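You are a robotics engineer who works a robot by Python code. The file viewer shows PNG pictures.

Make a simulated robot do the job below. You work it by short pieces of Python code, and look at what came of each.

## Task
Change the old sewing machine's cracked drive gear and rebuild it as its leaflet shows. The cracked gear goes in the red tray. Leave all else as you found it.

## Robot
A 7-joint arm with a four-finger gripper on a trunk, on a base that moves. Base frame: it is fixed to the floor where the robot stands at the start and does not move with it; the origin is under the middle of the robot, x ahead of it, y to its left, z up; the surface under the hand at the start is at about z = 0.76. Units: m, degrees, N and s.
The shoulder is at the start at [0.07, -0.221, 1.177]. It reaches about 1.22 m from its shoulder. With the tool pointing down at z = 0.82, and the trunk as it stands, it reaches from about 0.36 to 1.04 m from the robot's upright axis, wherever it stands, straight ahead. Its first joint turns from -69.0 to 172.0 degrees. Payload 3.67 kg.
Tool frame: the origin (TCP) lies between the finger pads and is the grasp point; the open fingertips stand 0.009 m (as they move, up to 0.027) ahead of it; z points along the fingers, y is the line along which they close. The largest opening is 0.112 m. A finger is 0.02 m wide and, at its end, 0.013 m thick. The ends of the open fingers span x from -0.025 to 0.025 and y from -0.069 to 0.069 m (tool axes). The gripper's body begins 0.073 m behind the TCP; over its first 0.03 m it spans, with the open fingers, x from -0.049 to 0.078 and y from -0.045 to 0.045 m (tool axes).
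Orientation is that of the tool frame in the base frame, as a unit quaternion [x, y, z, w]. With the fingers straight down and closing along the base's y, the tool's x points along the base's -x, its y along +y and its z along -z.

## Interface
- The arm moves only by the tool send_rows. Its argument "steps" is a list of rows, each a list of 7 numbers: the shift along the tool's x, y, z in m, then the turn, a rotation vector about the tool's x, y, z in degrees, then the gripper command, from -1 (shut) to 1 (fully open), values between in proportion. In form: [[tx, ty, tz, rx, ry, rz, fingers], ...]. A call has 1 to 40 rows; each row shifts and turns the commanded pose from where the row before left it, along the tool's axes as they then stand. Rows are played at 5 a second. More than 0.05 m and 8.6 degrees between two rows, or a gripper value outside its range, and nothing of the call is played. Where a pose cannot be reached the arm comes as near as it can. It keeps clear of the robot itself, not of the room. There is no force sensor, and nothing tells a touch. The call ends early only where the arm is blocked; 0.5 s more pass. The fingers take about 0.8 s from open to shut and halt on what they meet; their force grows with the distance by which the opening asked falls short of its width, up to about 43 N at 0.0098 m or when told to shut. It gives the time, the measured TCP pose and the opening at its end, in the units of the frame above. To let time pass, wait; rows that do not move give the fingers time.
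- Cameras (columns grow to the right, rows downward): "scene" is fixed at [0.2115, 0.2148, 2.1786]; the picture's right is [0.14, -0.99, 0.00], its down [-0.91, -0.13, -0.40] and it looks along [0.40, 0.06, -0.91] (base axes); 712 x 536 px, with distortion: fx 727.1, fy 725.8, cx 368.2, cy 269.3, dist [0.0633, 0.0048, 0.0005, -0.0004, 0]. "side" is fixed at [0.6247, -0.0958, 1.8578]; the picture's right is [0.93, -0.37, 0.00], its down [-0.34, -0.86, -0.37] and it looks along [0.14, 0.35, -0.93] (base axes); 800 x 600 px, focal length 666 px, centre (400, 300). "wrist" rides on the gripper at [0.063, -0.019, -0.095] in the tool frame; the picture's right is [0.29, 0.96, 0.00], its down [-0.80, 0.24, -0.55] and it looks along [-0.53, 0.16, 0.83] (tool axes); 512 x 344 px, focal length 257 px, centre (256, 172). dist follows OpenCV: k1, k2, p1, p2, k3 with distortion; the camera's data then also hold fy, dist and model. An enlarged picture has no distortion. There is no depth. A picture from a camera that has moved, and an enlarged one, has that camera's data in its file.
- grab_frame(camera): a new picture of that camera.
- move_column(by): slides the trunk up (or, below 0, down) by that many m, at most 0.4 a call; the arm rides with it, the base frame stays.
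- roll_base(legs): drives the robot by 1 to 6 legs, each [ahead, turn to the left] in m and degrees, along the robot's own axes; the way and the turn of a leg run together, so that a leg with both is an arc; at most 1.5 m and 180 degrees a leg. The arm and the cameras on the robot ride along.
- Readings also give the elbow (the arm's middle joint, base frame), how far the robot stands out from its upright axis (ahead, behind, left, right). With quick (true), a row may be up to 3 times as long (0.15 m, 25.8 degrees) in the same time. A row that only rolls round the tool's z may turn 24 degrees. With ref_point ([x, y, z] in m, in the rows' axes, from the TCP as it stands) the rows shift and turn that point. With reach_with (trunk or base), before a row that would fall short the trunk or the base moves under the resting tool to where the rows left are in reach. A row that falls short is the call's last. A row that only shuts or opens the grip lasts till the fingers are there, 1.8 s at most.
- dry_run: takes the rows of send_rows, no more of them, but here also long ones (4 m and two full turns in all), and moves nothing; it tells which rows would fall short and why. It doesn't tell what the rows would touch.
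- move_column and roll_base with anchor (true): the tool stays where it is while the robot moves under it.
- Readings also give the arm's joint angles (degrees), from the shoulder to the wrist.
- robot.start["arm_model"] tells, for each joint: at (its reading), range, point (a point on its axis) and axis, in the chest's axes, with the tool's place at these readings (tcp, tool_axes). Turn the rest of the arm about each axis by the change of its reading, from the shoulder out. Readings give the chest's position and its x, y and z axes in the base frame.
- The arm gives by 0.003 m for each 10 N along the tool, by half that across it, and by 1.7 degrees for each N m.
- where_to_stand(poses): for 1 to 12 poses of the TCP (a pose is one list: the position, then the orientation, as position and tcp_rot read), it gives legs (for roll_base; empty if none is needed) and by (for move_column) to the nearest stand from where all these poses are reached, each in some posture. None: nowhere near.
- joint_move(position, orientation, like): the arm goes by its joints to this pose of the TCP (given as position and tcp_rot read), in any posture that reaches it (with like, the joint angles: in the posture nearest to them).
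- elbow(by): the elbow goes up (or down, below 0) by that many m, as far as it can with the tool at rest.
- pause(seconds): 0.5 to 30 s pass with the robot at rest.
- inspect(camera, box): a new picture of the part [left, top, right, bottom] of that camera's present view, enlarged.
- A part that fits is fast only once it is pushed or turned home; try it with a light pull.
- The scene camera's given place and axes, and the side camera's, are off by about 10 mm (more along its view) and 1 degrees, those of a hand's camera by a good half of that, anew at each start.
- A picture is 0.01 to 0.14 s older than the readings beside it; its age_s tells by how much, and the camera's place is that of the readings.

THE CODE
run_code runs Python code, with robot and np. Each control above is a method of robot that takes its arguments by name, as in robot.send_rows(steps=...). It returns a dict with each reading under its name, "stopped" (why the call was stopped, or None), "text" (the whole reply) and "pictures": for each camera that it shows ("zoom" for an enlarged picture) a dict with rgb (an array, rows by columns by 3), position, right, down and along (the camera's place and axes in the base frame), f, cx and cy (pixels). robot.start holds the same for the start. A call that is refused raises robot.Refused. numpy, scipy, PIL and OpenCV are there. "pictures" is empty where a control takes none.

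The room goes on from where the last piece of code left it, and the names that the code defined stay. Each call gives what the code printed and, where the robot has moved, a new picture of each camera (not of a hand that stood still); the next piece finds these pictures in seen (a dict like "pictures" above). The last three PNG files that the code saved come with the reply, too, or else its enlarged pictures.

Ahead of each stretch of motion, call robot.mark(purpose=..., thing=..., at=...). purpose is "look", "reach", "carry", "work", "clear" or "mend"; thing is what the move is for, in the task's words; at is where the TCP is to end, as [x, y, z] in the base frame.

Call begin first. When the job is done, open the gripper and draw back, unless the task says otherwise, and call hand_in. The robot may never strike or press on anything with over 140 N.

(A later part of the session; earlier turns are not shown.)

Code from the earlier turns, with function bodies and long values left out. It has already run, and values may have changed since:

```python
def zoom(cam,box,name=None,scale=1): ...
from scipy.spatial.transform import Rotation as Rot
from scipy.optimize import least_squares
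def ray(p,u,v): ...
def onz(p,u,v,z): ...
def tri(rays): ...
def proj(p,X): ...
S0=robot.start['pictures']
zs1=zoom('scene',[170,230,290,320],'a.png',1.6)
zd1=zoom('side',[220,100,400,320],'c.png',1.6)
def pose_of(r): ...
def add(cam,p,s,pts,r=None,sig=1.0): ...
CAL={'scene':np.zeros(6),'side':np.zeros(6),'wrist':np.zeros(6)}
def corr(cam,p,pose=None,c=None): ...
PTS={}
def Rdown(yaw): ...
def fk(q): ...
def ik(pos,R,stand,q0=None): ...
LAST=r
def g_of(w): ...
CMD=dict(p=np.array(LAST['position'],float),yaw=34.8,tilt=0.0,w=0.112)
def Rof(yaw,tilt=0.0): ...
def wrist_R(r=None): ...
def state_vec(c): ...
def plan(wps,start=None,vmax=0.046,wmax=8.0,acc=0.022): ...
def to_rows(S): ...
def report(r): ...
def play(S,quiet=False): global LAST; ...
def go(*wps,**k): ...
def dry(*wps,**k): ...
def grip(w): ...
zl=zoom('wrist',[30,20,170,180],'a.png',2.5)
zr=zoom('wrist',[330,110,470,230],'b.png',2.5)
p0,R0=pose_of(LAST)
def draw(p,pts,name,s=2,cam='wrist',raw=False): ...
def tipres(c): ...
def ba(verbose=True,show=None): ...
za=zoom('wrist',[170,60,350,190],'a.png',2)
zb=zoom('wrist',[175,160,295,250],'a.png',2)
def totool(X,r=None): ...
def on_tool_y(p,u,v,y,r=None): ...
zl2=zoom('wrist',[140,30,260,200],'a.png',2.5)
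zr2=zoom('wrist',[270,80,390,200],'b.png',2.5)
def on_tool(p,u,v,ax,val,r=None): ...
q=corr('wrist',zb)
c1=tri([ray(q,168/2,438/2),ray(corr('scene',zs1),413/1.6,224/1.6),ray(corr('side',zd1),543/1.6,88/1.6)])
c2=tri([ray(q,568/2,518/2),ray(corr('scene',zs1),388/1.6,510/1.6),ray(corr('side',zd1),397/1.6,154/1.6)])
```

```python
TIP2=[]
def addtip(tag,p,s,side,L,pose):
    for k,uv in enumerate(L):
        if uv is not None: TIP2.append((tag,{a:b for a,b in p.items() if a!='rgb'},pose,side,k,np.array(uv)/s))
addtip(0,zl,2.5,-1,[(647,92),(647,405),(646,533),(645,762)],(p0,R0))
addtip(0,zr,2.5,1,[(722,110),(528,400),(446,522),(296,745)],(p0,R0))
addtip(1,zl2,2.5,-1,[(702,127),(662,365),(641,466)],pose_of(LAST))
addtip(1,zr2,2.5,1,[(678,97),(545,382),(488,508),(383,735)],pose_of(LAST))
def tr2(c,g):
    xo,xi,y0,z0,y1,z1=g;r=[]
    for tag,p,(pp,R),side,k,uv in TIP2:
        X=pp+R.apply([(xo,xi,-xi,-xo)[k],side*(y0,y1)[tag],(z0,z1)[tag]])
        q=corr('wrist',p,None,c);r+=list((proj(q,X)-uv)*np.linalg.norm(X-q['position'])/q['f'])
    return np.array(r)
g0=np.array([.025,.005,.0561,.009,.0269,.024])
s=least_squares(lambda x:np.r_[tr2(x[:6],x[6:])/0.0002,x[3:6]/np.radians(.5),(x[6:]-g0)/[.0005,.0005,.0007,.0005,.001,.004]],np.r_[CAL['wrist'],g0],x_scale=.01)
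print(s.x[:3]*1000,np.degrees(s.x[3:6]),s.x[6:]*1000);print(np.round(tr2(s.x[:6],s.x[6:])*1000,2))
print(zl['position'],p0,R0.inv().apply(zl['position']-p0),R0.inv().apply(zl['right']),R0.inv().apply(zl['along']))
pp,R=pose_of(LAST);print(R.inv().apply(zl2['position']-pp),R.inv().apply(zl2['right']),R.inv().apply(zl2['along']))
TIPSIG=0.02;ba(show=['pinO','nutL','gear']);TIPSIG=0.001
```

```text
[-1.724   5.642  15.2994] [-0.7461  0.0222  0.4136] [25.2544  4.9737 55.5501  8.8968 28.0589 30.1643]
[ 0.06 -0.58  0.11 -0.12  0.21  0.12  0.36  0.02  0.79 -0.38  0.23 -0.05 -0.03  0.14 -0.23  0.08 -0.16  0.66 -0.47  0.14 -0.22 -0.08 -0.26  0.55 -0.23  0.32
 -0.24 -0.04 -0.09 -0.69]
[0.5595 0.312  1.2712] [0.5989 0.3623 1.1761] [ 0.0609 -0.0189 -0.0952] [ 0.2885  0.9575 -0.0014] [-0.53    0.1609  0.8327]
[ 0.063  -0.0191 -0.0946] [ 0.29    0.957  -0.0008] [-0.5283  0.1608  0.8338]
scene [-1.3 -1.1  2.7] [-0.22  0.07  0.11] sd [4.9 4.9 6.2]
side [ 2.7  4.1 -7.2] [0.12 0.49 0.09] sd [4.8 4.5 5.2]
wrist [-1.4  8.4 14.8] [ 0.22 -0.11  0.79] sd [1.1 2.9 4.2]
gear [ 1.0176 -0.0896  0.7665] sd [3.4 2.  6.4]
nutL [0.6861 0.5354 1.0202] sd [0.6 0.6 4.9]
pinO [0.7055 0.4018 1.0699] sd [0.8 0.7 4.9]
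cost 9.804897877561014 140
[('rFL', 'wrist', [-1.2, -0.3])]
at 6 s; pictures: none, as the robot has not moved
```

```python
_r=np.array([0.2888,0.9574,0]);_a=np.array([-0.5303,0.160,0.8326]);_r/=np.linalg.norm(_r);_a-=_r*(_a@_r);_a/=np.linalg.norm(_a)
CN=Rot.from_matrix(np.array([_r,np.cross(_a,_r),_a]).T);CP=np.array([0.063,-0.019,-0.095])
def campose(p):
    R=Rot.from_matrix(np.array([p['right'],p['down'],p['along']]).T)*CN.inv()
    return np.array(p['position'])-R.apply(CP),R
TIP2=[(t,p,campose(p),sd,k,uv) for t,p,ps,sd,k,uv in TIP2]
s=least_squares(lambda x:np.r_[tr2(x[:6],x[6:])/0.0002,x[3:6]/np.radians(.5),(x[6:]-g0)/[.0005,.0005,.0007,.0005,.001,.004]],np.r_[CAL['wrist'],g0],x_scale=.01)
print(s.x[:3]*1000,np.degrees(s.x[3:6]),s.x[6:]*1000);print(np.round(tr2(s.x[:6],s.x[6:])*1000,2))
G=s.x[6:].copy()
def tipres(c): return tr2(c,G)
TIPSIG=0.0007;ba()
print(campose(zl2)[0],LAST['position'],CMD)
```

```text
[-2.2214  9.219  15.6599] [0.1783 0.1824 0.6153] [24.9764  4.9007 56.0011  8.9793 27.1818 25.3229]
[ 0.02  0.06 -0.07 -0.   -0.03  0.05 -0.02 -0.19  0.01 -0.08 -0.06  0.01 -0.1   0.12 -0.    0.06  0.2   0.05 -0.18  0.08  0.04  0.07  0.08 -0.21  0.03  0.12
  0.01 -0.01  0.08 -0.13]
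scene [-3.9 -3.9  6.5] [-0.33  0.14 -0.02] sd [4.  4.3 2.8]
side [ 2.9  0.1 -6.1] [-0.03  0.46 -0.02] sd [3.8 3.1 2.2]
wrist [-1.9  9.4 15.6] [0.26 0.04 0.67] sd [0.4 0.4 0.4]
gear [ 1.0187 -0.088   0.7656] sd [3.2 1.4 4.3]
nutL [0.6857 0.5353 1.0211] sd [0.5 0.6 1.1]
nutR [0.7146 0.3403 1.0211] sd [0.5 0.4 1.1]
pinO [0.7054 0.4026 1.0707] sd [0.3 0.4 0.9]
pinP [0.6967 0.4617 1.0708] sd [0.3 0.4 0.8]
rFL [0.9207 0.2273 0.7637] sd [2.  1.2 2.8]
rFR [0.9179 0.009  0.7637] sd [2.2 1.1 2.8]
rNL [0.8518 0.2281 0.7636] sd [1.8 1.1 2.8]
rNR [0.8493 0.0099 0.7637] sd [2.  1.1 2.8]
silver [0.6763 0.5993 0.9931] sd [0.6 0.9 1.4]
studL [0.6856 0.5355 1.0193] sd [0.5 0.6 1.1]
studR [0.7145 0.3404 1.0192] sd [0.5 0.4 1.1]
topO [0.7053 0.4024 1.0653] sd [0.4 0.4 0.9]
topP [0.6965 0.4617 1.0653] sd [0.3 0.4 0.9]
cost 11.006935957962561 154
[('rFR', 'scene', [0.1, 0.9]), ('rFL', 'wrist', [-1.2, -0.2])]
[0.705  0.4046 1.121 ] [0.705, 0.4048, 1.1215] {'p': array([0.7053, 0.4018, 1.12  ]), 'yaw': np.float64(98.5), 'tilt': np.float64(0.0), 'w': np.float64(0.054)}
at 6 s; pictures: none, as the robot has not moved
```

```python
CMD['p']=campose(zl2)[0].copy()
TF=Rot.from_euler('z',8.5,degrees=True)
def T(x,y,z): return TF.apply([x,y,z])
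def wp(r=None):
    r=r or LAST
    return r['pictures']['wrist'] if 'wrist' in r.get('pictures',{}) else robot.grab_frame(camera='wrist')['pictures']['wrist']
def report(r):
    R=Rot.from_quat(r['tcp_rot']);e=(R*Rof(CMD['yaw'],CMD['tilt']).inv()).as_rotvec(degrees=True)
    s=''
    if 'wrist' in r.get('pictures',{}):
        cp,cR=campose(r['pictures']['wrist']);s='cam err %s %s'%(np.round((cp-CMD['p'])*1000,1),np.round((cR*Rof(CMD['yaw'],CMD['tilt']).inv()).as_rotvec(degrees=True),2))
    print('t',r['clock'],'cmd',CMD['p'],'err',np.round((np.array(r['position'])-CMD['p'])*1000,1),np.round(e,2),s,'yaw',round(CMD['yaw'],1),'w',r['gripper_width'],'q',r['joint angles'],'STOP' if r['stopped'] else '',r['stopped'] or '')
HOME={}
HOME['O']=np.r_[PTS['pinO'][:2],1.062]
go(dict(p=HOME['O']+[0,0,0.03],r=0.01),dict(p=HOME['O'],w=0.042,v=0.025))
grip(0.023)
za=zoom('wrist',[160,60,360,220],'a.png',2)
```

```text
t 6.7 cmd [0.7054 0.4026 1.062 ] err [ 0.5 -1.6 -1.8] [-0.09  0.07  0.01]  yaw 98.5 w 0.0424 q [140.3, 9.2, 29.0, 99.3, -32.0, -52.2, -24.7]  
t 7.3 cmd [0.7054 0.4026 1.062 ] err [ 0.7 -1.6 -0.4] [-0.09  0.07  0.01]  yaw 98.5 w 0.0275 q [140.3, 9.3, 29.0, 99.4, -31.9, -52.2, -24.7]
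at 7 s; pictures: scene, wrist, side, a.png
```

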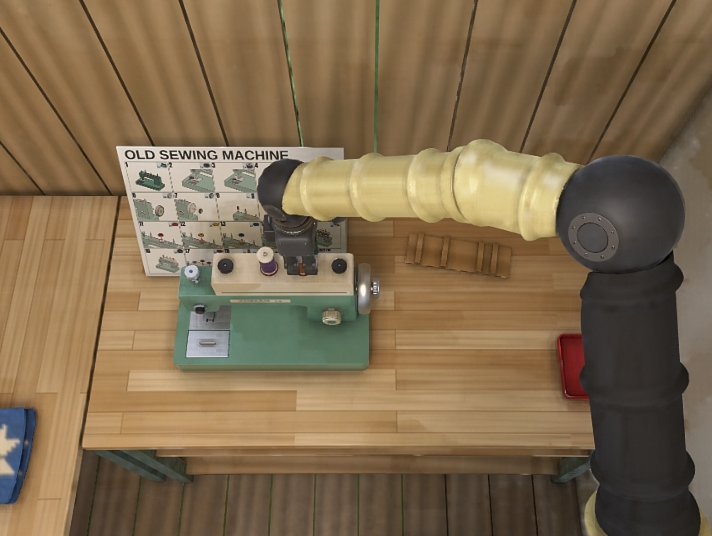

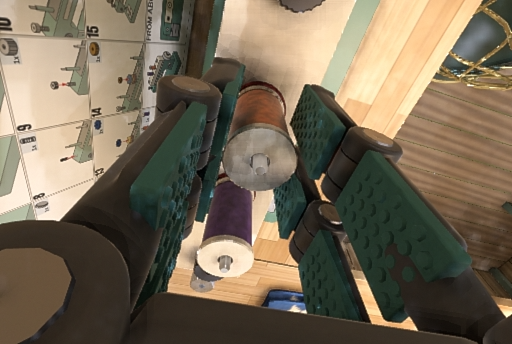

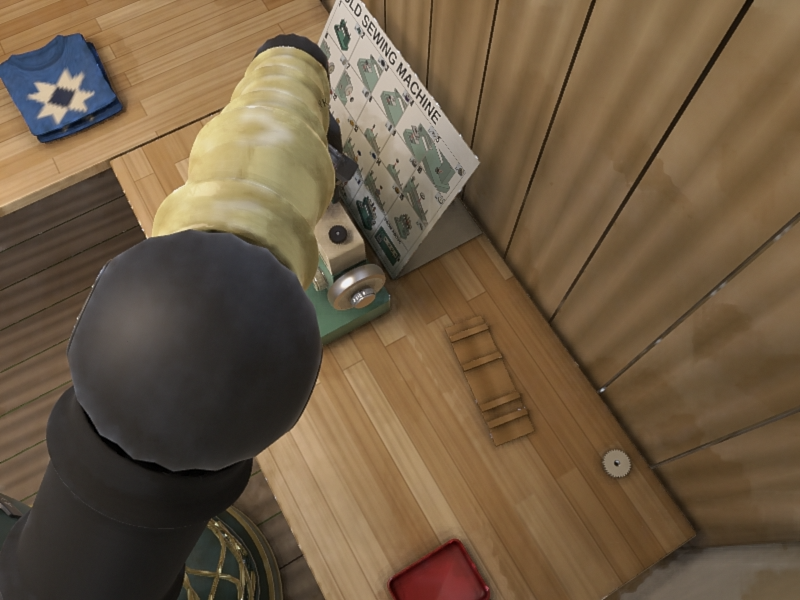

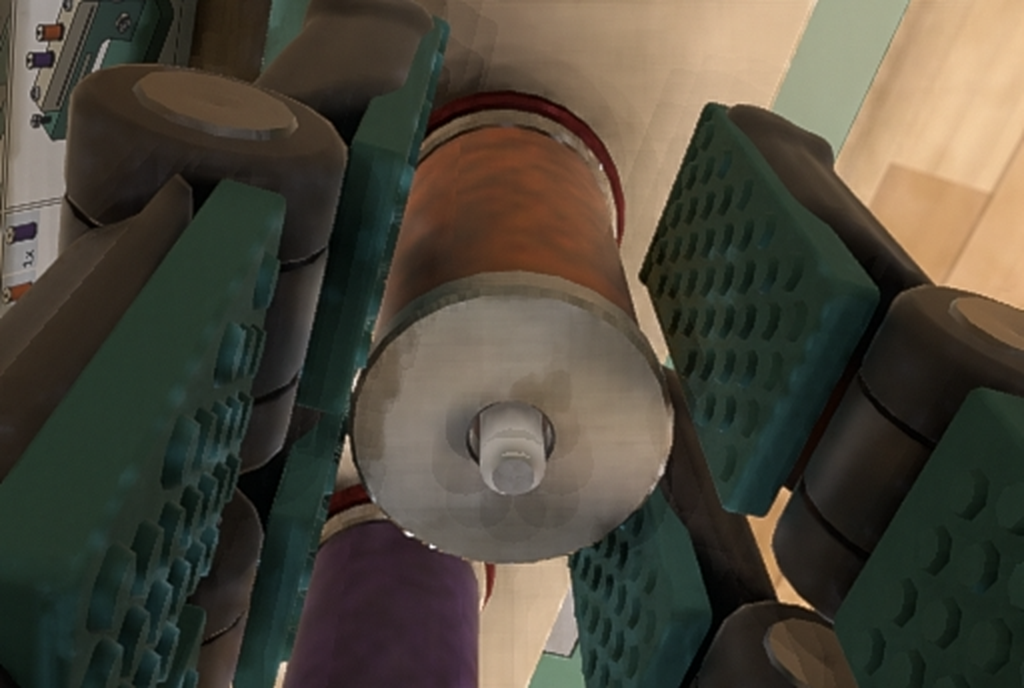

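```python
print(za['age_s'])
r=robot.grab_frame(camera='wrist');print(r['text'])
za=zoom('wrist',[160,60,360,220],'a.png',2)
print(za['age_s'],campose(za)[0]-CMD['p'])
for uv in ((712,102),(640,272)): print(on_tool(za,uv[0]/2,uv[1]/2,2,0.0265))
print(on_tool(za,511/2,436/2,2,-0.0033))
```

```text
0.02
taken
0.02 [ 0.0003 -0.0012 -0.0007]
[0.0246 0.0142 0.0265]
[0.0055 0.0136 0.0265]
[-0.0014  0.0003 -0.0033]
at 7 s; pictures: a.png
```

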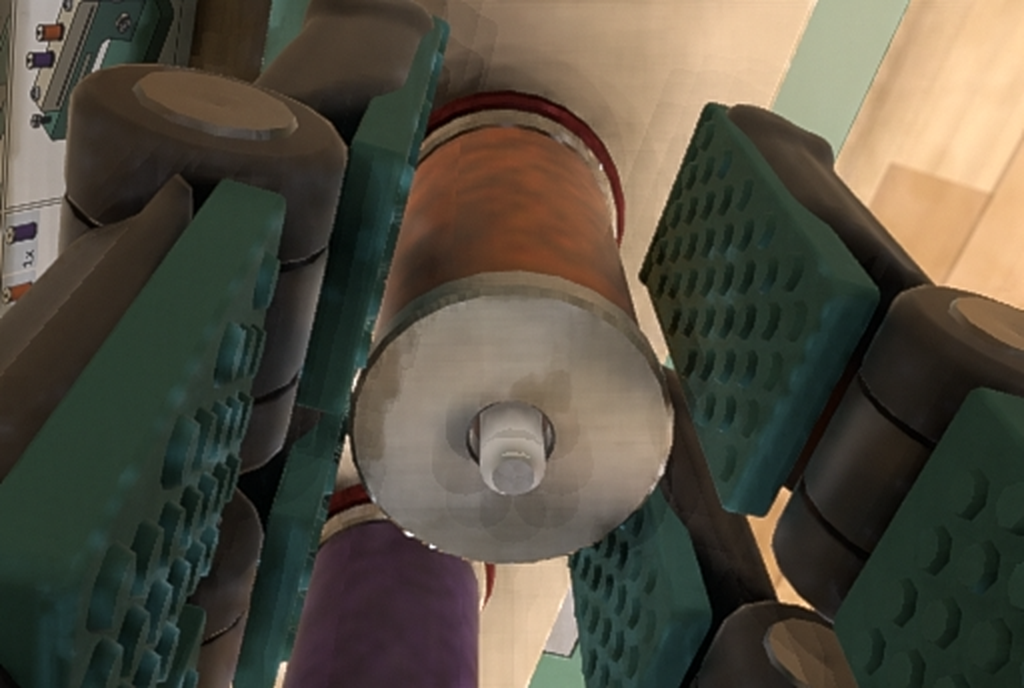

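```python
def report(r):
    R=Rot.from_quat(r['tcp_rot']);e=(R*Rof(CMD['yaw'],CMD['tilt']).inv()).as_rotvec(degrees=True)
    print('t',r['clock'],'cmd',CMD['p'],'err',np.round((np.array(r['position'])-CMD['p'])*1000,1),np.round(e,2),'yaw',round(float(CMD['yaw']),1),'w',r['gripper_width'],'q',r['joint angles'],'STOP' if r['stopped'] else '',r['stopped'] or '')
def camerr(p):
    cp,cR=campose(p);print('cam err',np.round((cp-CMD['p'])*1000,1),np.round((cR*Rof(CMD['yaw'],CMD['tilt']).inv()).as_rotvec(degrees=True),2))
PARK=dict(O=T(0.645,-0.115,0),P=T(0.645,-0.045,0),nutR=T(0.645,0.02,0),nutL=T(0.645,0.085,0))
def at(P,z): return np.r_[P[:2],z]
robot.mark(purpose='carry',thing='orange spool',at=list(at(PARK['O'],0.815)))
W=[dict(z=1.135,v=0.03),dict(z=1.16,r=0.025),dict(p=T(0.66,0.06,1.10),r=0.15),dict(p=at(PARK['O'],0.90),r=0.04),dict(p=at(PARK['O'],0.835))]
dry(*W)
go(*W)
za=zoom('wrist',[160,60,360,220],'a.png',2);camerr(za)
```

```text
17 rows
every row is in reach
t 11.8 cmd [ 0.6549 -0.0184  0.835 ] err [ 0.5 -0.1 -1.4] [ 0.01 -0.16  0.1 ] yaw 98.5 w 0.0275 q [139.4, 14.4, -14.9, 137.0, -72.0, -0.9, -12.4]  
cam err [-0.1  0.9 -2.5] [ 0.04 -0.08  0.07]
at 12 s; pictures: scene, wrist, side, a.png
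```

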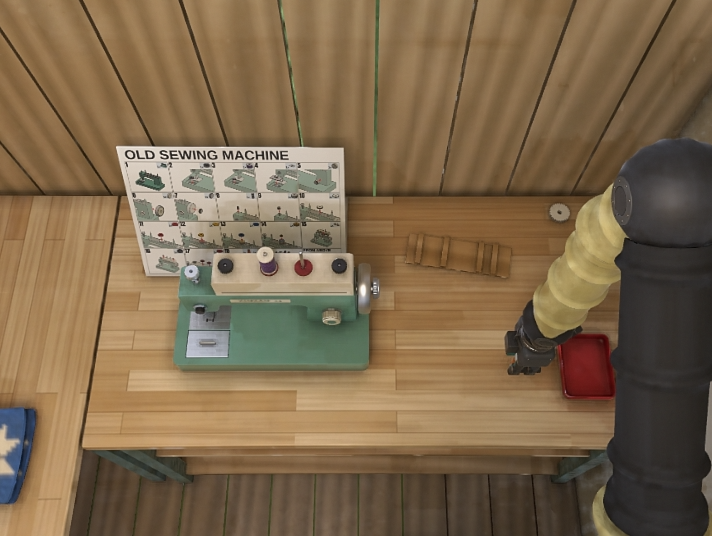

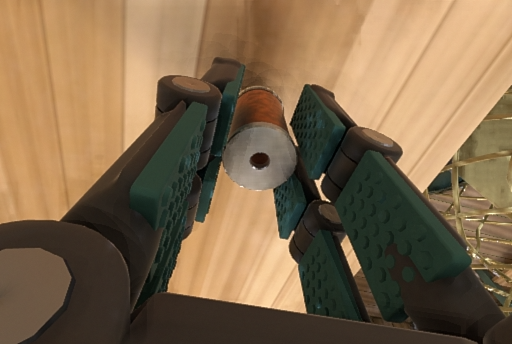

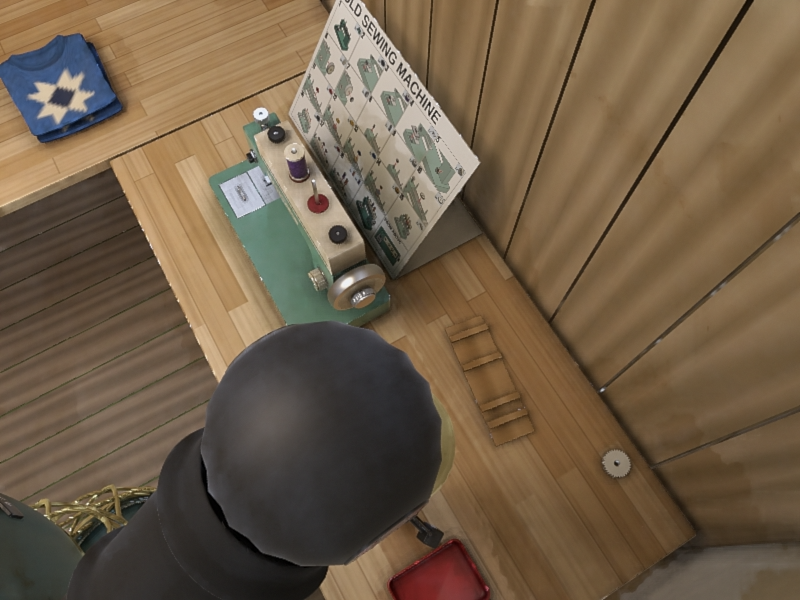

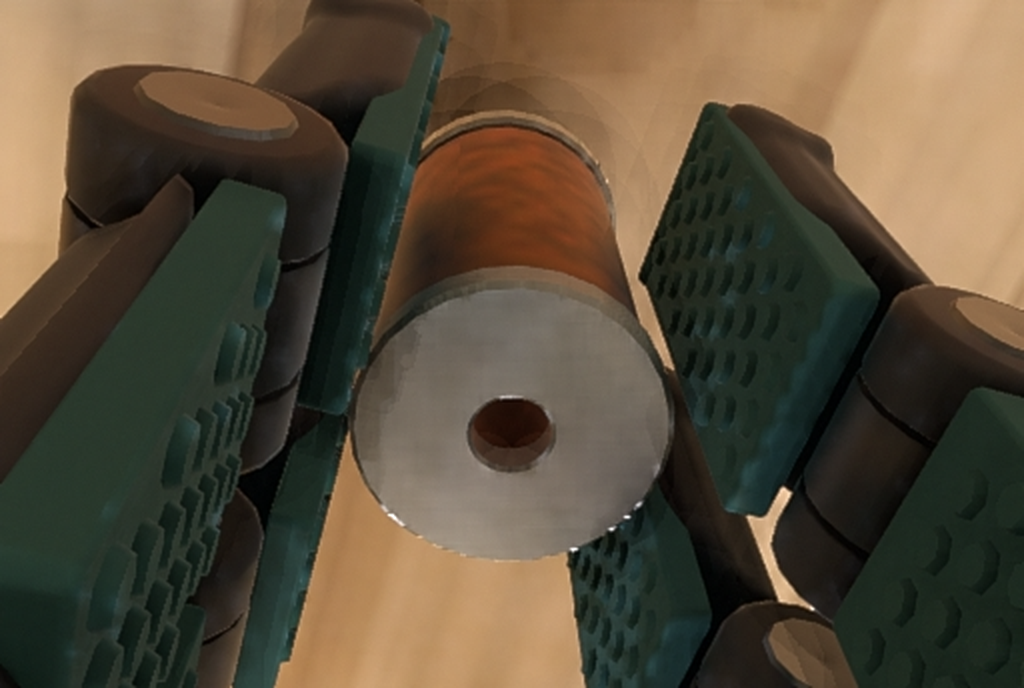

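```python
def toolray(p,u,v):
    o,d=ray(corr('wrist',p),u,v);pp,R=campose(p);return R.inv().apply(o-pp),R.inv().apply(d)
def on_tool(p,u,v,ax,val):
    o,d=toolray(p,u,v);return o+d*(val-o[ax])/d[ax]
def on_cyl(o,d,c,rad):
    a=d[:2]@d[:2];b=2*(o[:2]-c[:2])@d[:2];cc=(o[:2]-c[:2])@(o[:2]-c[:2])-rad**2
    t=(-b-np.sqrt(b*b-4*a*cc))/(2*a);return o+t*d
c=on_tool(za,511/2,433/2,2,-0.004);print(c)
print('bottom',on_cyl(*toolray(za,516/2,110/2),c,0.0142),'top',on_cyl(*toolray(za,514/2,287/2),c,0.0142))
zb=zoom('wrist',[400,60,512,220],'a.png',2)
zc=zoom('wrist',[100,0,400,120],'b.png',2)
zd=zoom('scene',[440,330,600,460],'c.png',1.6)
```

```text
[-0.0005 -0.0002 -0.004 ]
bottom [ 0.0135 -0.0028  0.0477] top [ 0.0132 -0.0041 -0.0051]
at 12 s; pictures: a.png, b.png, c.png
```

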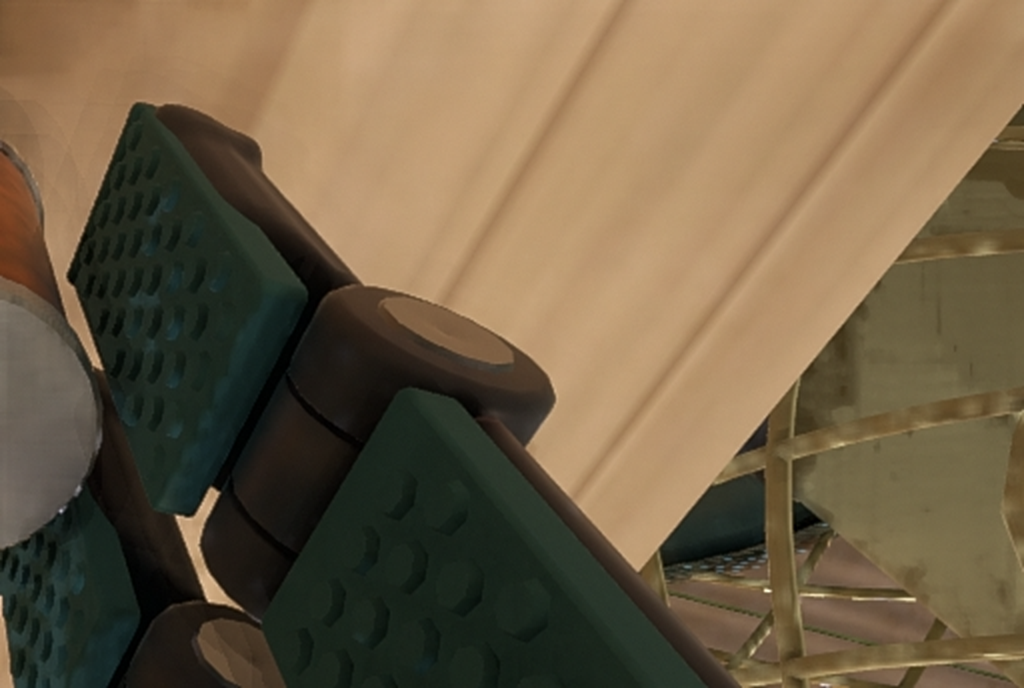

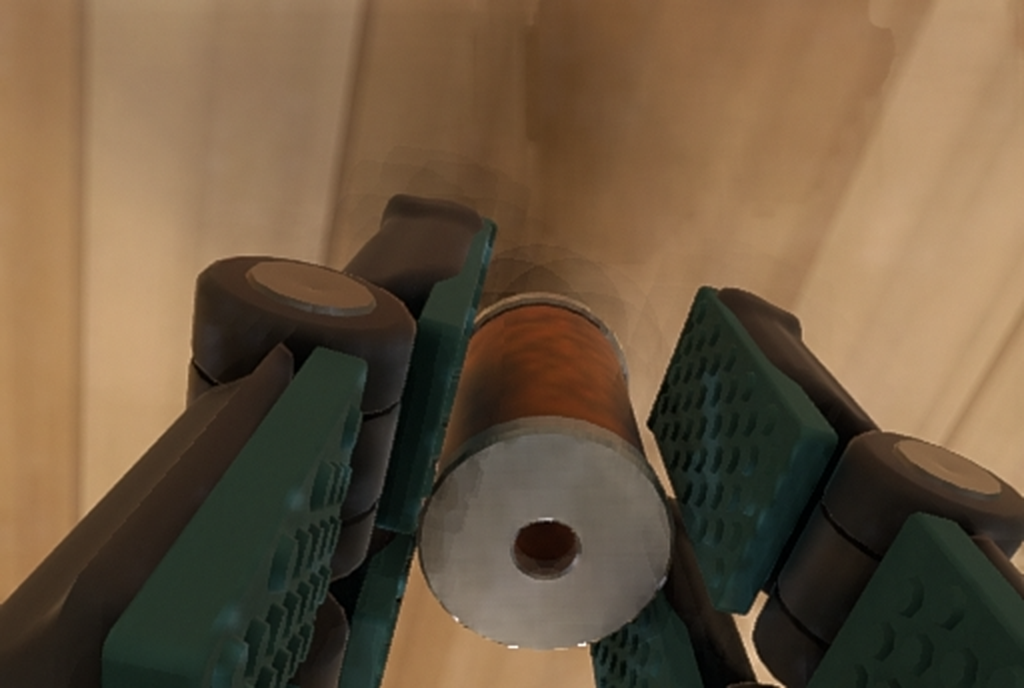

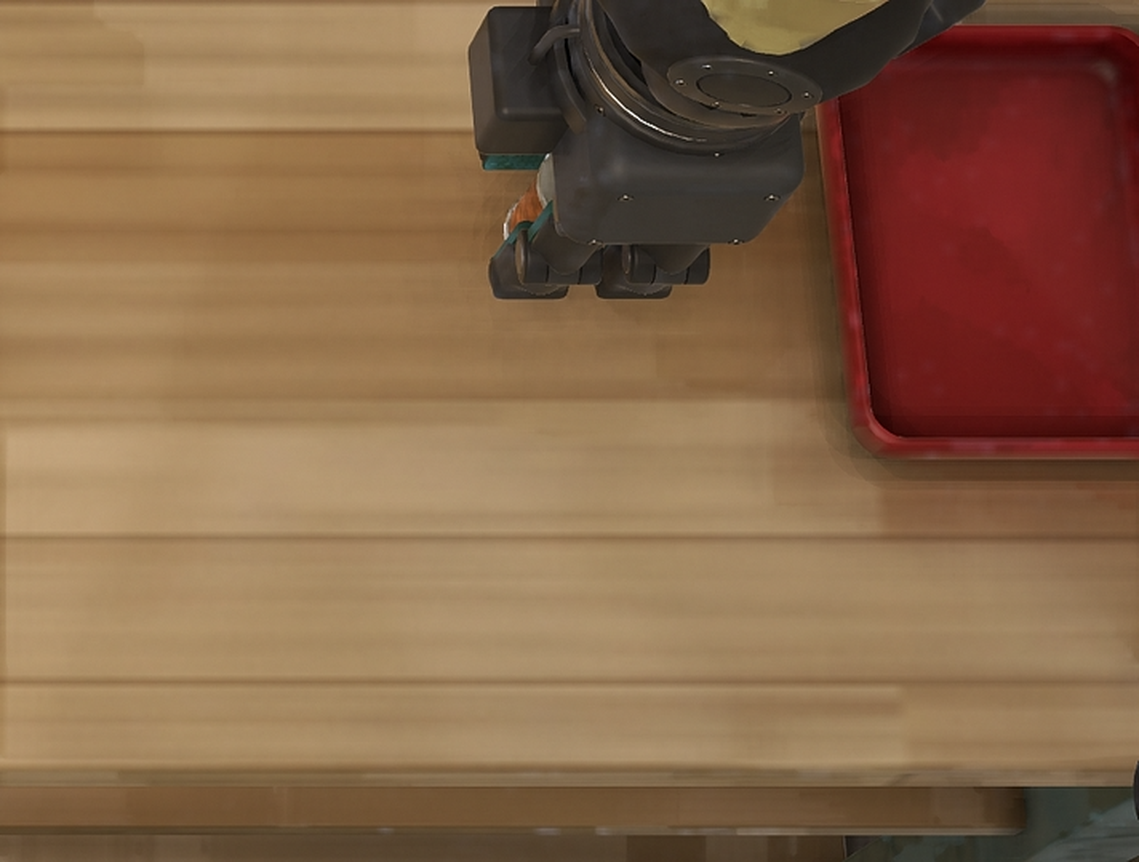

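```python
qs=corr('scene',zd);qb=corr('wrist',zb);qc=corr('wrist',zc)
def seam(ws,ss):
    out=[]
    o1,d1=ray(qs,100/1.6,ss/1.6);o2,d2=ray(qs,800/1.6,ss/1.6);n=np.cross(d1,d2)
    for q,u,v in ws:
        o,d=ray(q,u/2,v/2);X=o+d*((o1-o)@n)/(d@n);out.append(TF.inv().apply(X))
    return out
print(seam([(qb,955,5),(qb,590,483)],682))
print(seam([(qb,615,5),(qb,460,265)],537))
print(seam([(qb,1020,110),(qb,645,565)],768))
print(seam([(qc,362,5),(qc,328,255)],131))
pp,R=campose(zb)
for n,X in dict(cam=[0.063,-0.019,-0.095],tip=[-0.025,0.027,0.027],tipfar=[-0.025,-0.027,0.027],b=[-0.049,-0.045,-0.073],b2=[-0.049,0.0,-0.1]).items(): print(n,proj(qs,pp+R.apply(X))*1.6)
```

```text
[array([ 0.5173, -0.1731,  0.7591]), array([ 0.5177, -0.0913,  0.7584])]
[array([ 0.5603, -0.1601,  0.7565]), array([ 0.5604, -0.1204,  0.7565])]
[array([ 0.4933, -0.1644,  0.7551]), array([ 0.4936, -0.0766,  0.7551])]
[array([ 0.6864, -0.154 ,  0.7519]), array([ 0.6847, -0.1161,  0.7577])]
cam [885.7375  17.5033]
tip [494.6985 302.8168]
tipfar [479.8539 124.1758]
b [451.7627 -45.0713]
b2 [481.9389  80.484 ]
at 12 s; pictures: none, as the robot has not moved
```

```python
go(dict(z=0.8075,v=0.015))
za=zoom('wrist',[160,60,360,220],'a.png',2);camerr(za)
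print(on_tool(za,511/2,433/2,2,-0.004))
PARKZ={'O':0.8075}
robot.mark(purpose='clear',thing='orange spool',at=list(at(PARK['O'],0.87)))
grip(0.046)
zb=zoom('wrist',[160,60,360,220],'b.png',2);camerr(zb)
HOME['P']=np.r_[PTS['pinP'][:2],1.062]
robot.mark(purpose='reach',thing='purple spool',at=list(HOME['P']))
go(dict(z=0.90,r=0.04),dict(p=T(0.66,0.08,1.13),r=0.15),dict(p=at(HOME['P'],1.145),r=0.04),dict(p=at(HOME['P'],1.108)))
zc=zoom('wrist',[170,40,350,200],'c.png',2);camerr(zc)
```

```text
t 12.7 cmd [ 0.6549 -0.0184  0.8075] err [0.2 1.  2.5] [-0.  -0.   0.1] yaw 98.5 w 0.0272 q [134.2, 9.3, -17.0, 135.9, -70.1, 6.3, -12.4]  
cam err [ 1.  -0.3  0.5] [ 0.06 -0.05  0.11]
[-0.0005 -0.0002 -0.004 ]
t 13.4 cmd [ 0.6549 -0.0184  0.8075] err [ 1.4 -0.9 -0.9] [0.16 0.01 0.1 ] yaw 98.5 w 0.0465 q [133.7, 8.9, -17.3, 135.8, -69.7, 6.9, -12.6]  
cam err [ 0.4 -1.1 -2.1] [ 0.1  -0.01  0.03]
t 17.7 cmd [0.6967 0.4617 1.108 ] err [2.9 0.4 1. ] [0.16 0.01 0.1 ] yaw 98.5 w 0.0465 q [140.0, 5.5, 32.0, 91.3, -28.2, -58.3, -25.4]  
cam err [ 4. -2. -1.] [ 0.08  0.04 -0.01]
at 18 s; pictures: scene, wrist, side, a.png, b.png, c.png
```

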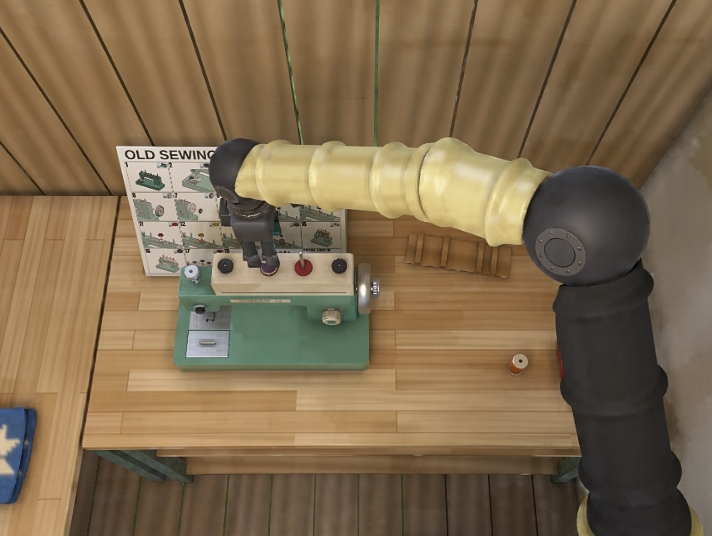

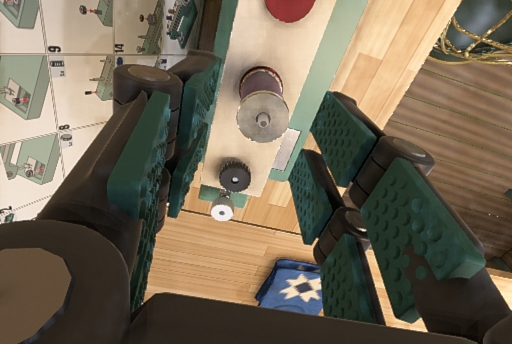

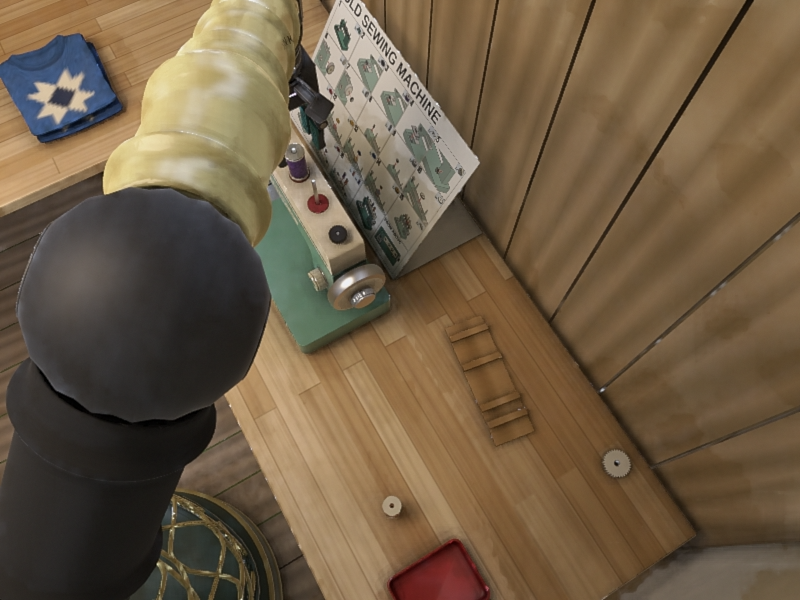

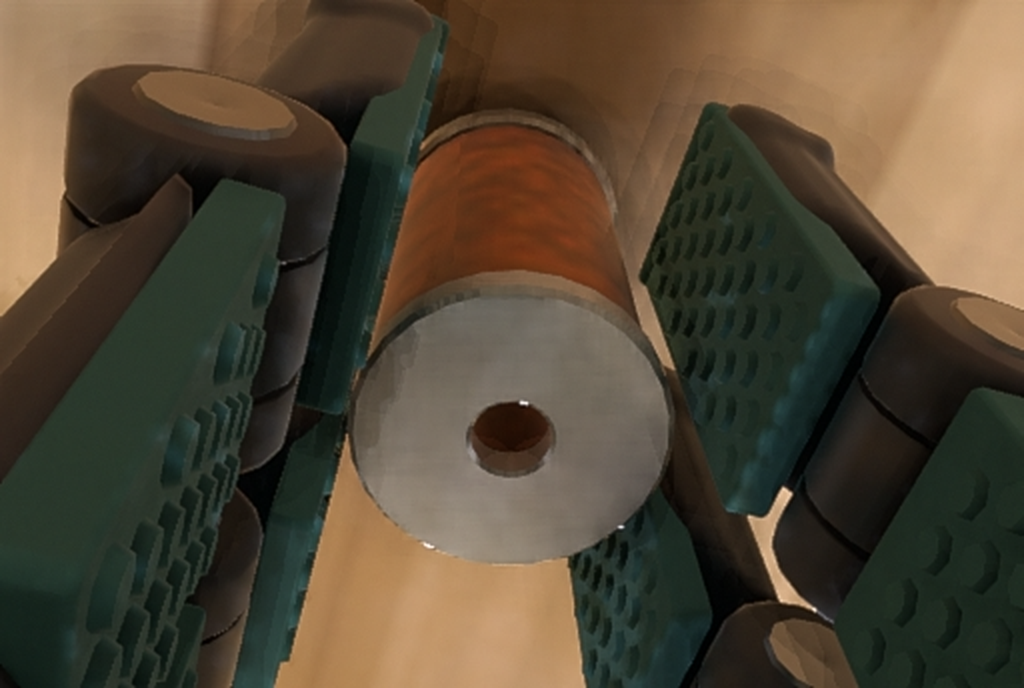

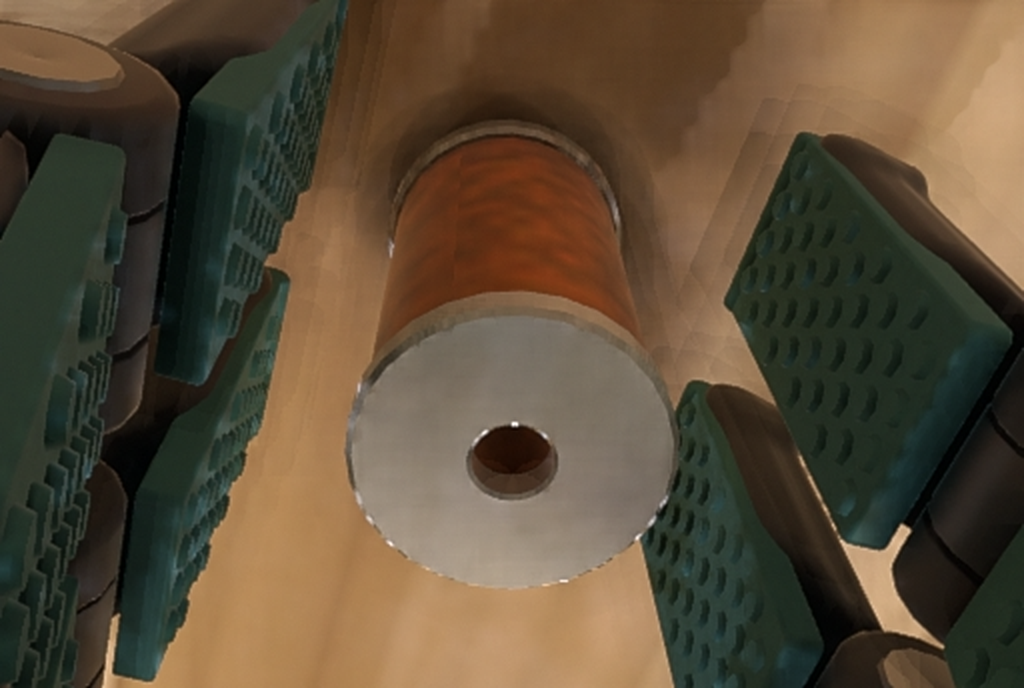

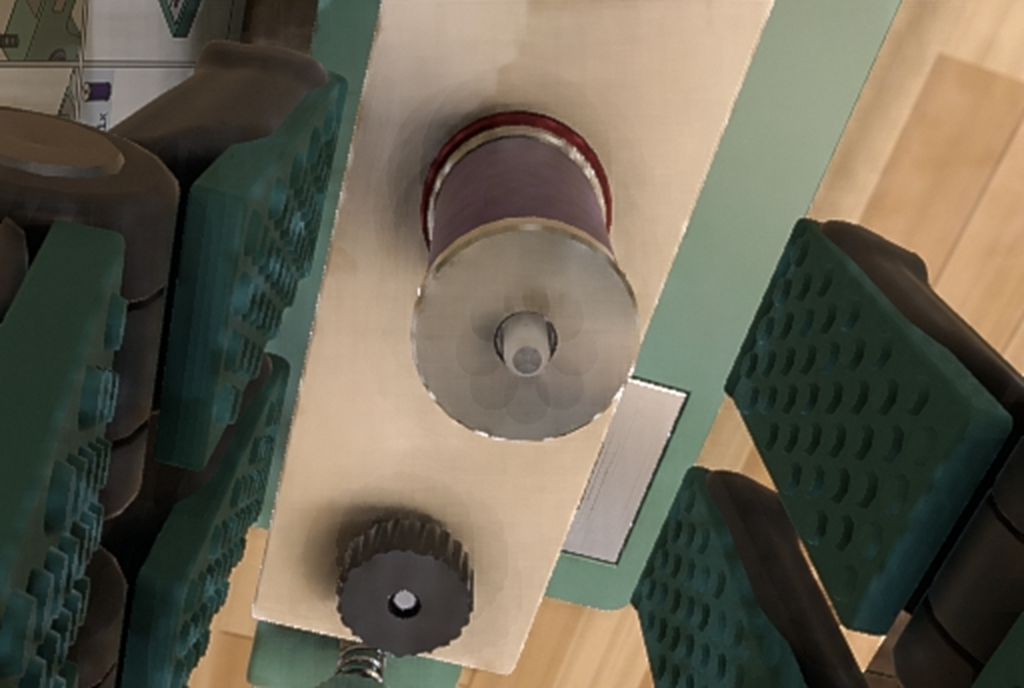

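```python
def ztcp(p): return (campose(p)[0][2]+LAST['position'][2]+CMD['p'][2]-0.0005)/3
def rel(p,u,v,zw,s=2):
    t=on_tool(p,u/s,v/s,2,ztcp(p)-zw);return t
def toW(t): return Rof(CMD['yaw'],CMD['tilt']).apply(t)
def sync(t,X):
    """tool-frame vector t points at world point X: reset my record of the command to match"""
    old=CMD['p'].copy();n=np.array(X)-toW(t);CMD['p'][:2]=n[:2];print('sync shift mm',np.round((CMD['p']-old)*1000,1))
t1=rel(zc,527,358,1.0707);t2=rel(zc,526,341,1.0653);t3=rel(zc,405,599,1.0193);print(t1,t2,t3,CMD['p']+toW(t3),PTS['studL'])
sync(t1,PTS['pinP'])
go(dict(p=HOME['P']+[0,0,0.025],r=0.01),dict(p=HOME['P'],w=0.042,v=0.025))
grip(0.023)
za=zoom('wrist',[160,60,360,220],'a.png',2);camerr(za)
```

```text
[-0.0018  0.003   0.0371] [-0.0018  0.003   0.0425] [-0.0759  0.0028  0.0885] [0.6827 0.5363 1.0195] [0.6856 0.5355 1.0193]
sync shift mm [ 3.2 -1.3  0. ]
t 19.1 cmd [0.6967 0.4617 1.062 ] err [ 0.5 -1.2 -0.8] [-0.09  0.07  0.01] yaw 98.5 w 0.0422 q [137.6, 4.3, 30.8, 92.9, -29.0, -54.2, -24.5]  
t 19.7 cmd [0.6967 0.4617 1.062 ] err [-0.9  1.2  0.4] [-0.09  0.07  0.01] yaw 98.5 w 0.0272 q [137.6, 4.3, 30.9, 92.8, -28.9, -54.2, -24.5]  
cam err [0.1 0.2 0.5] [-0.09  0.11  0.08]
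at 20 s; pictures: scene, wrist, side, a.png
```

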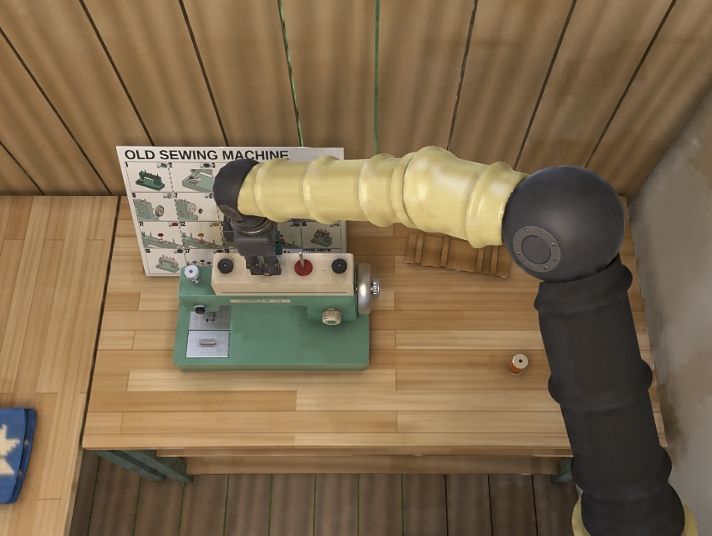

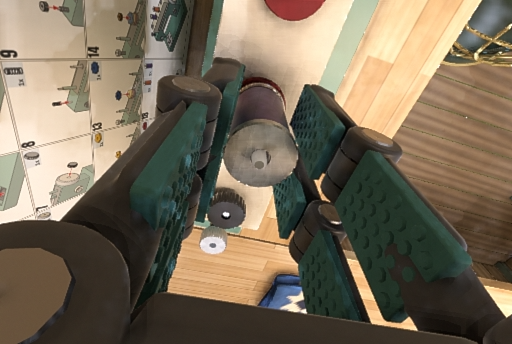

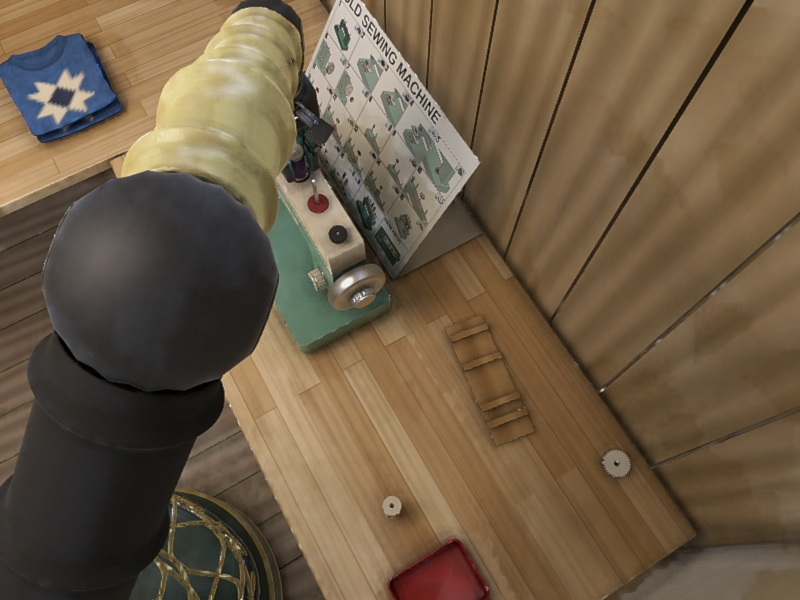

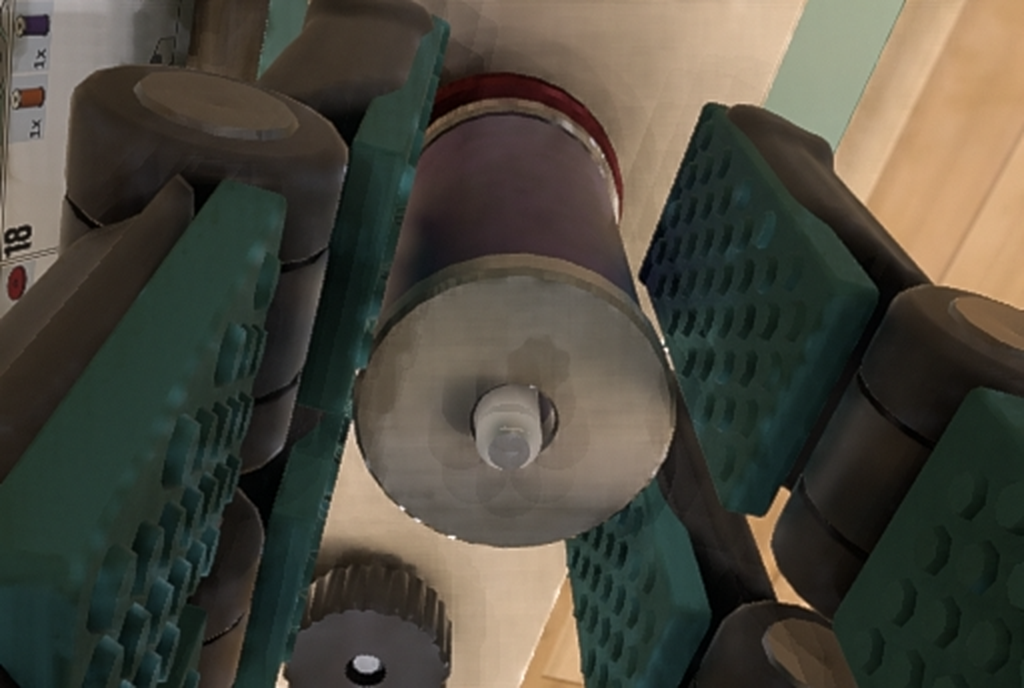

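```python
sc=corr('scene',S0['scene'])
for uv in ((270,371),(270,448)): print(TF.inv().apply(onz(sc,*uv,0.76)))
print('nut bottom',CMD['p'][2],on_cyl(*toolray(zc,408/2,513/2),t3,0.0133),t3)
PARK.update(P=T(0.56,0.54,0),nutL=T(0.56,0.46,0),blue=T(0.56,0.385,0),yellow=T(0.56,0.315,0),red=T(0.56,0.245,0),brass=T(0.56,0.175,0),nutR=T(0.56,0.105,0))
PARKZ['P']=0.809
W=[dict(z=1.135,v=0.03),dict(z=1.165,r=0.025),dict(p=at(PARK['P'],1.12),r=0.10),dict(p=at(PARK['P'],0.83)),dict(z=PARKZ['P'],v=0.012)]
dry(*W)
robot.mark(purpose='carry',thing='purple spool',at=list(at(PARK['P'],0.809)))
go(*W)
za=zoom('wrist',[160,60,360,220],'a.png',2);camerr(za)
```

```text
[0.6407 0.3761 0.76  ]
[0.4901 0.368  0.76  ]
nut bottom 1.062 [-0.063  -0.0004  0.0988] [-0.0759  0.0028  0.0885]
18 rows
every row is in reach
t 23.5 cmd [0.474  0.6168 0.809 ] err [-0.5  0.4  2.1] [-0.17  0.15  0.01] yaw 98.5 w 0.0272 q [115.5, -15.6, 40.3, 85.4, -46.1, -43.4, 5.5]  
cam err [-1.  -1.6  0.6] [-0.08  0.18  0.03]
at 24 s; pictures: scene, wrist, side, a.png
```

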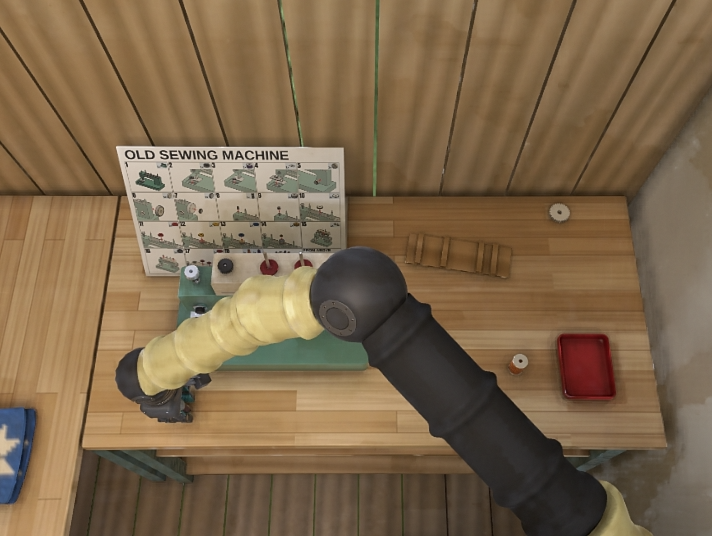

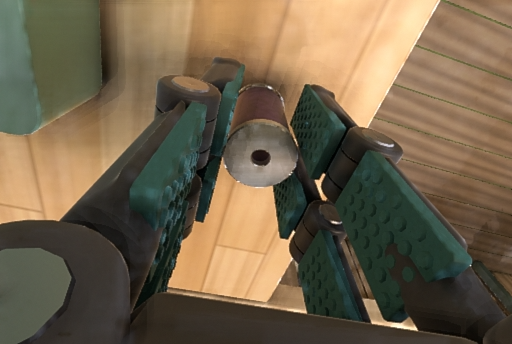

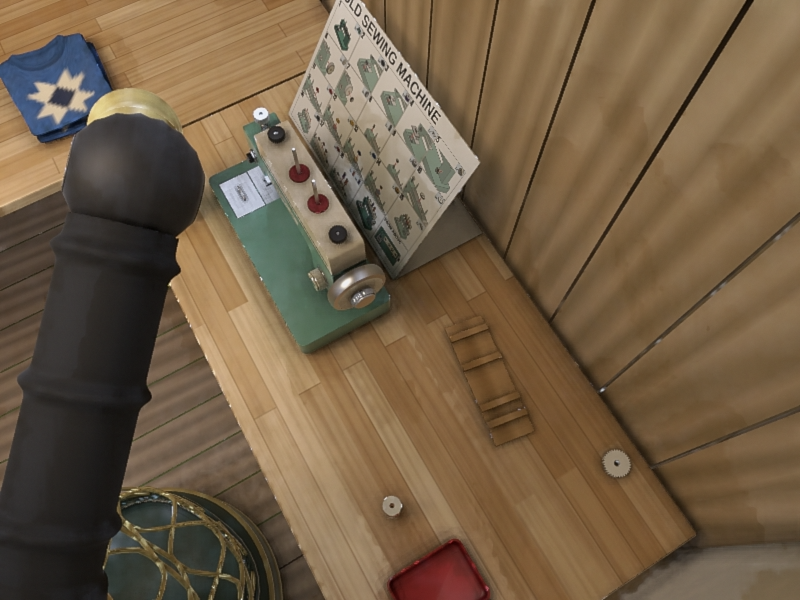

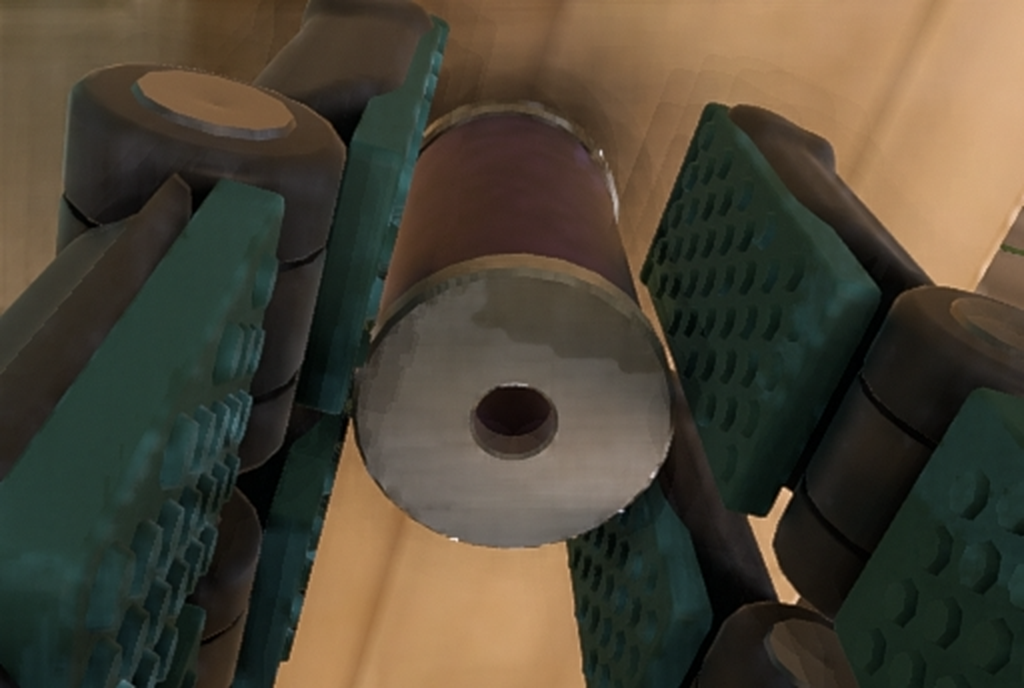

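```python
robot.mark(purpose='clear',thing='purple spool',at=list(at(PARK['P'],0.87)))
grip(0.044)
zb=zoom('wrist',[160,60,360,220],'b.png',2);camerr(zb)
HOME['nutL']=np.r_[PTS['studL'][:2],1.038];HOME['nutR']=np.r_[PTS['studR'][:2],1.038]
W=[dict(z=0.875,r=0.02),dict(p=at(T(0.60,0.52,0),1.10),yaw=-10,r=0.08),dict(p=at(HOME['nutL'],1.11),yaw=-70,r=0.03),dict(p=at(HOME['nutL'],1.065),yaw=-81.5)]
dry(*W,wmax=8.4)
robot.mark(purpose='reach',thing='left black cover nut',at=list(HOME['nutL']))
go(*W,wmax=8.4)
za=zoom('wrist',[170,40,350,200],'a.png',2);camerr(za)
```

```text
t 24.3 cmd [0.474  0.6168 0.809 ] err [-1.7 -0.3 -0.3] [-0.09  0.07  0.01] yaw 98.5 w 0.0444 q [115.4, -15.7, 40.2, 85.4, -46.1, -43.2, 5.6]  
cam err [-0.7 -0.7 -0.4] [-0.05  0.08  0.03]
25 rows
every row is in reach
t 29.9 cmd [0.6856 0.5355 1.065 ] err [ 0.3 -0.8 -0.2] [0.15 0.17 0.01] yaw -81.5 w 0.0444 q [139.8, -14.1, 16.6, 83.6, -0.2, -54.0, 138.0]  
cam err [-1.4 -0.4 -1.6] [ 0.15  0.05 -0.05]
at 30 s; pictures: scene, wrist, side, b.png, a.png
```

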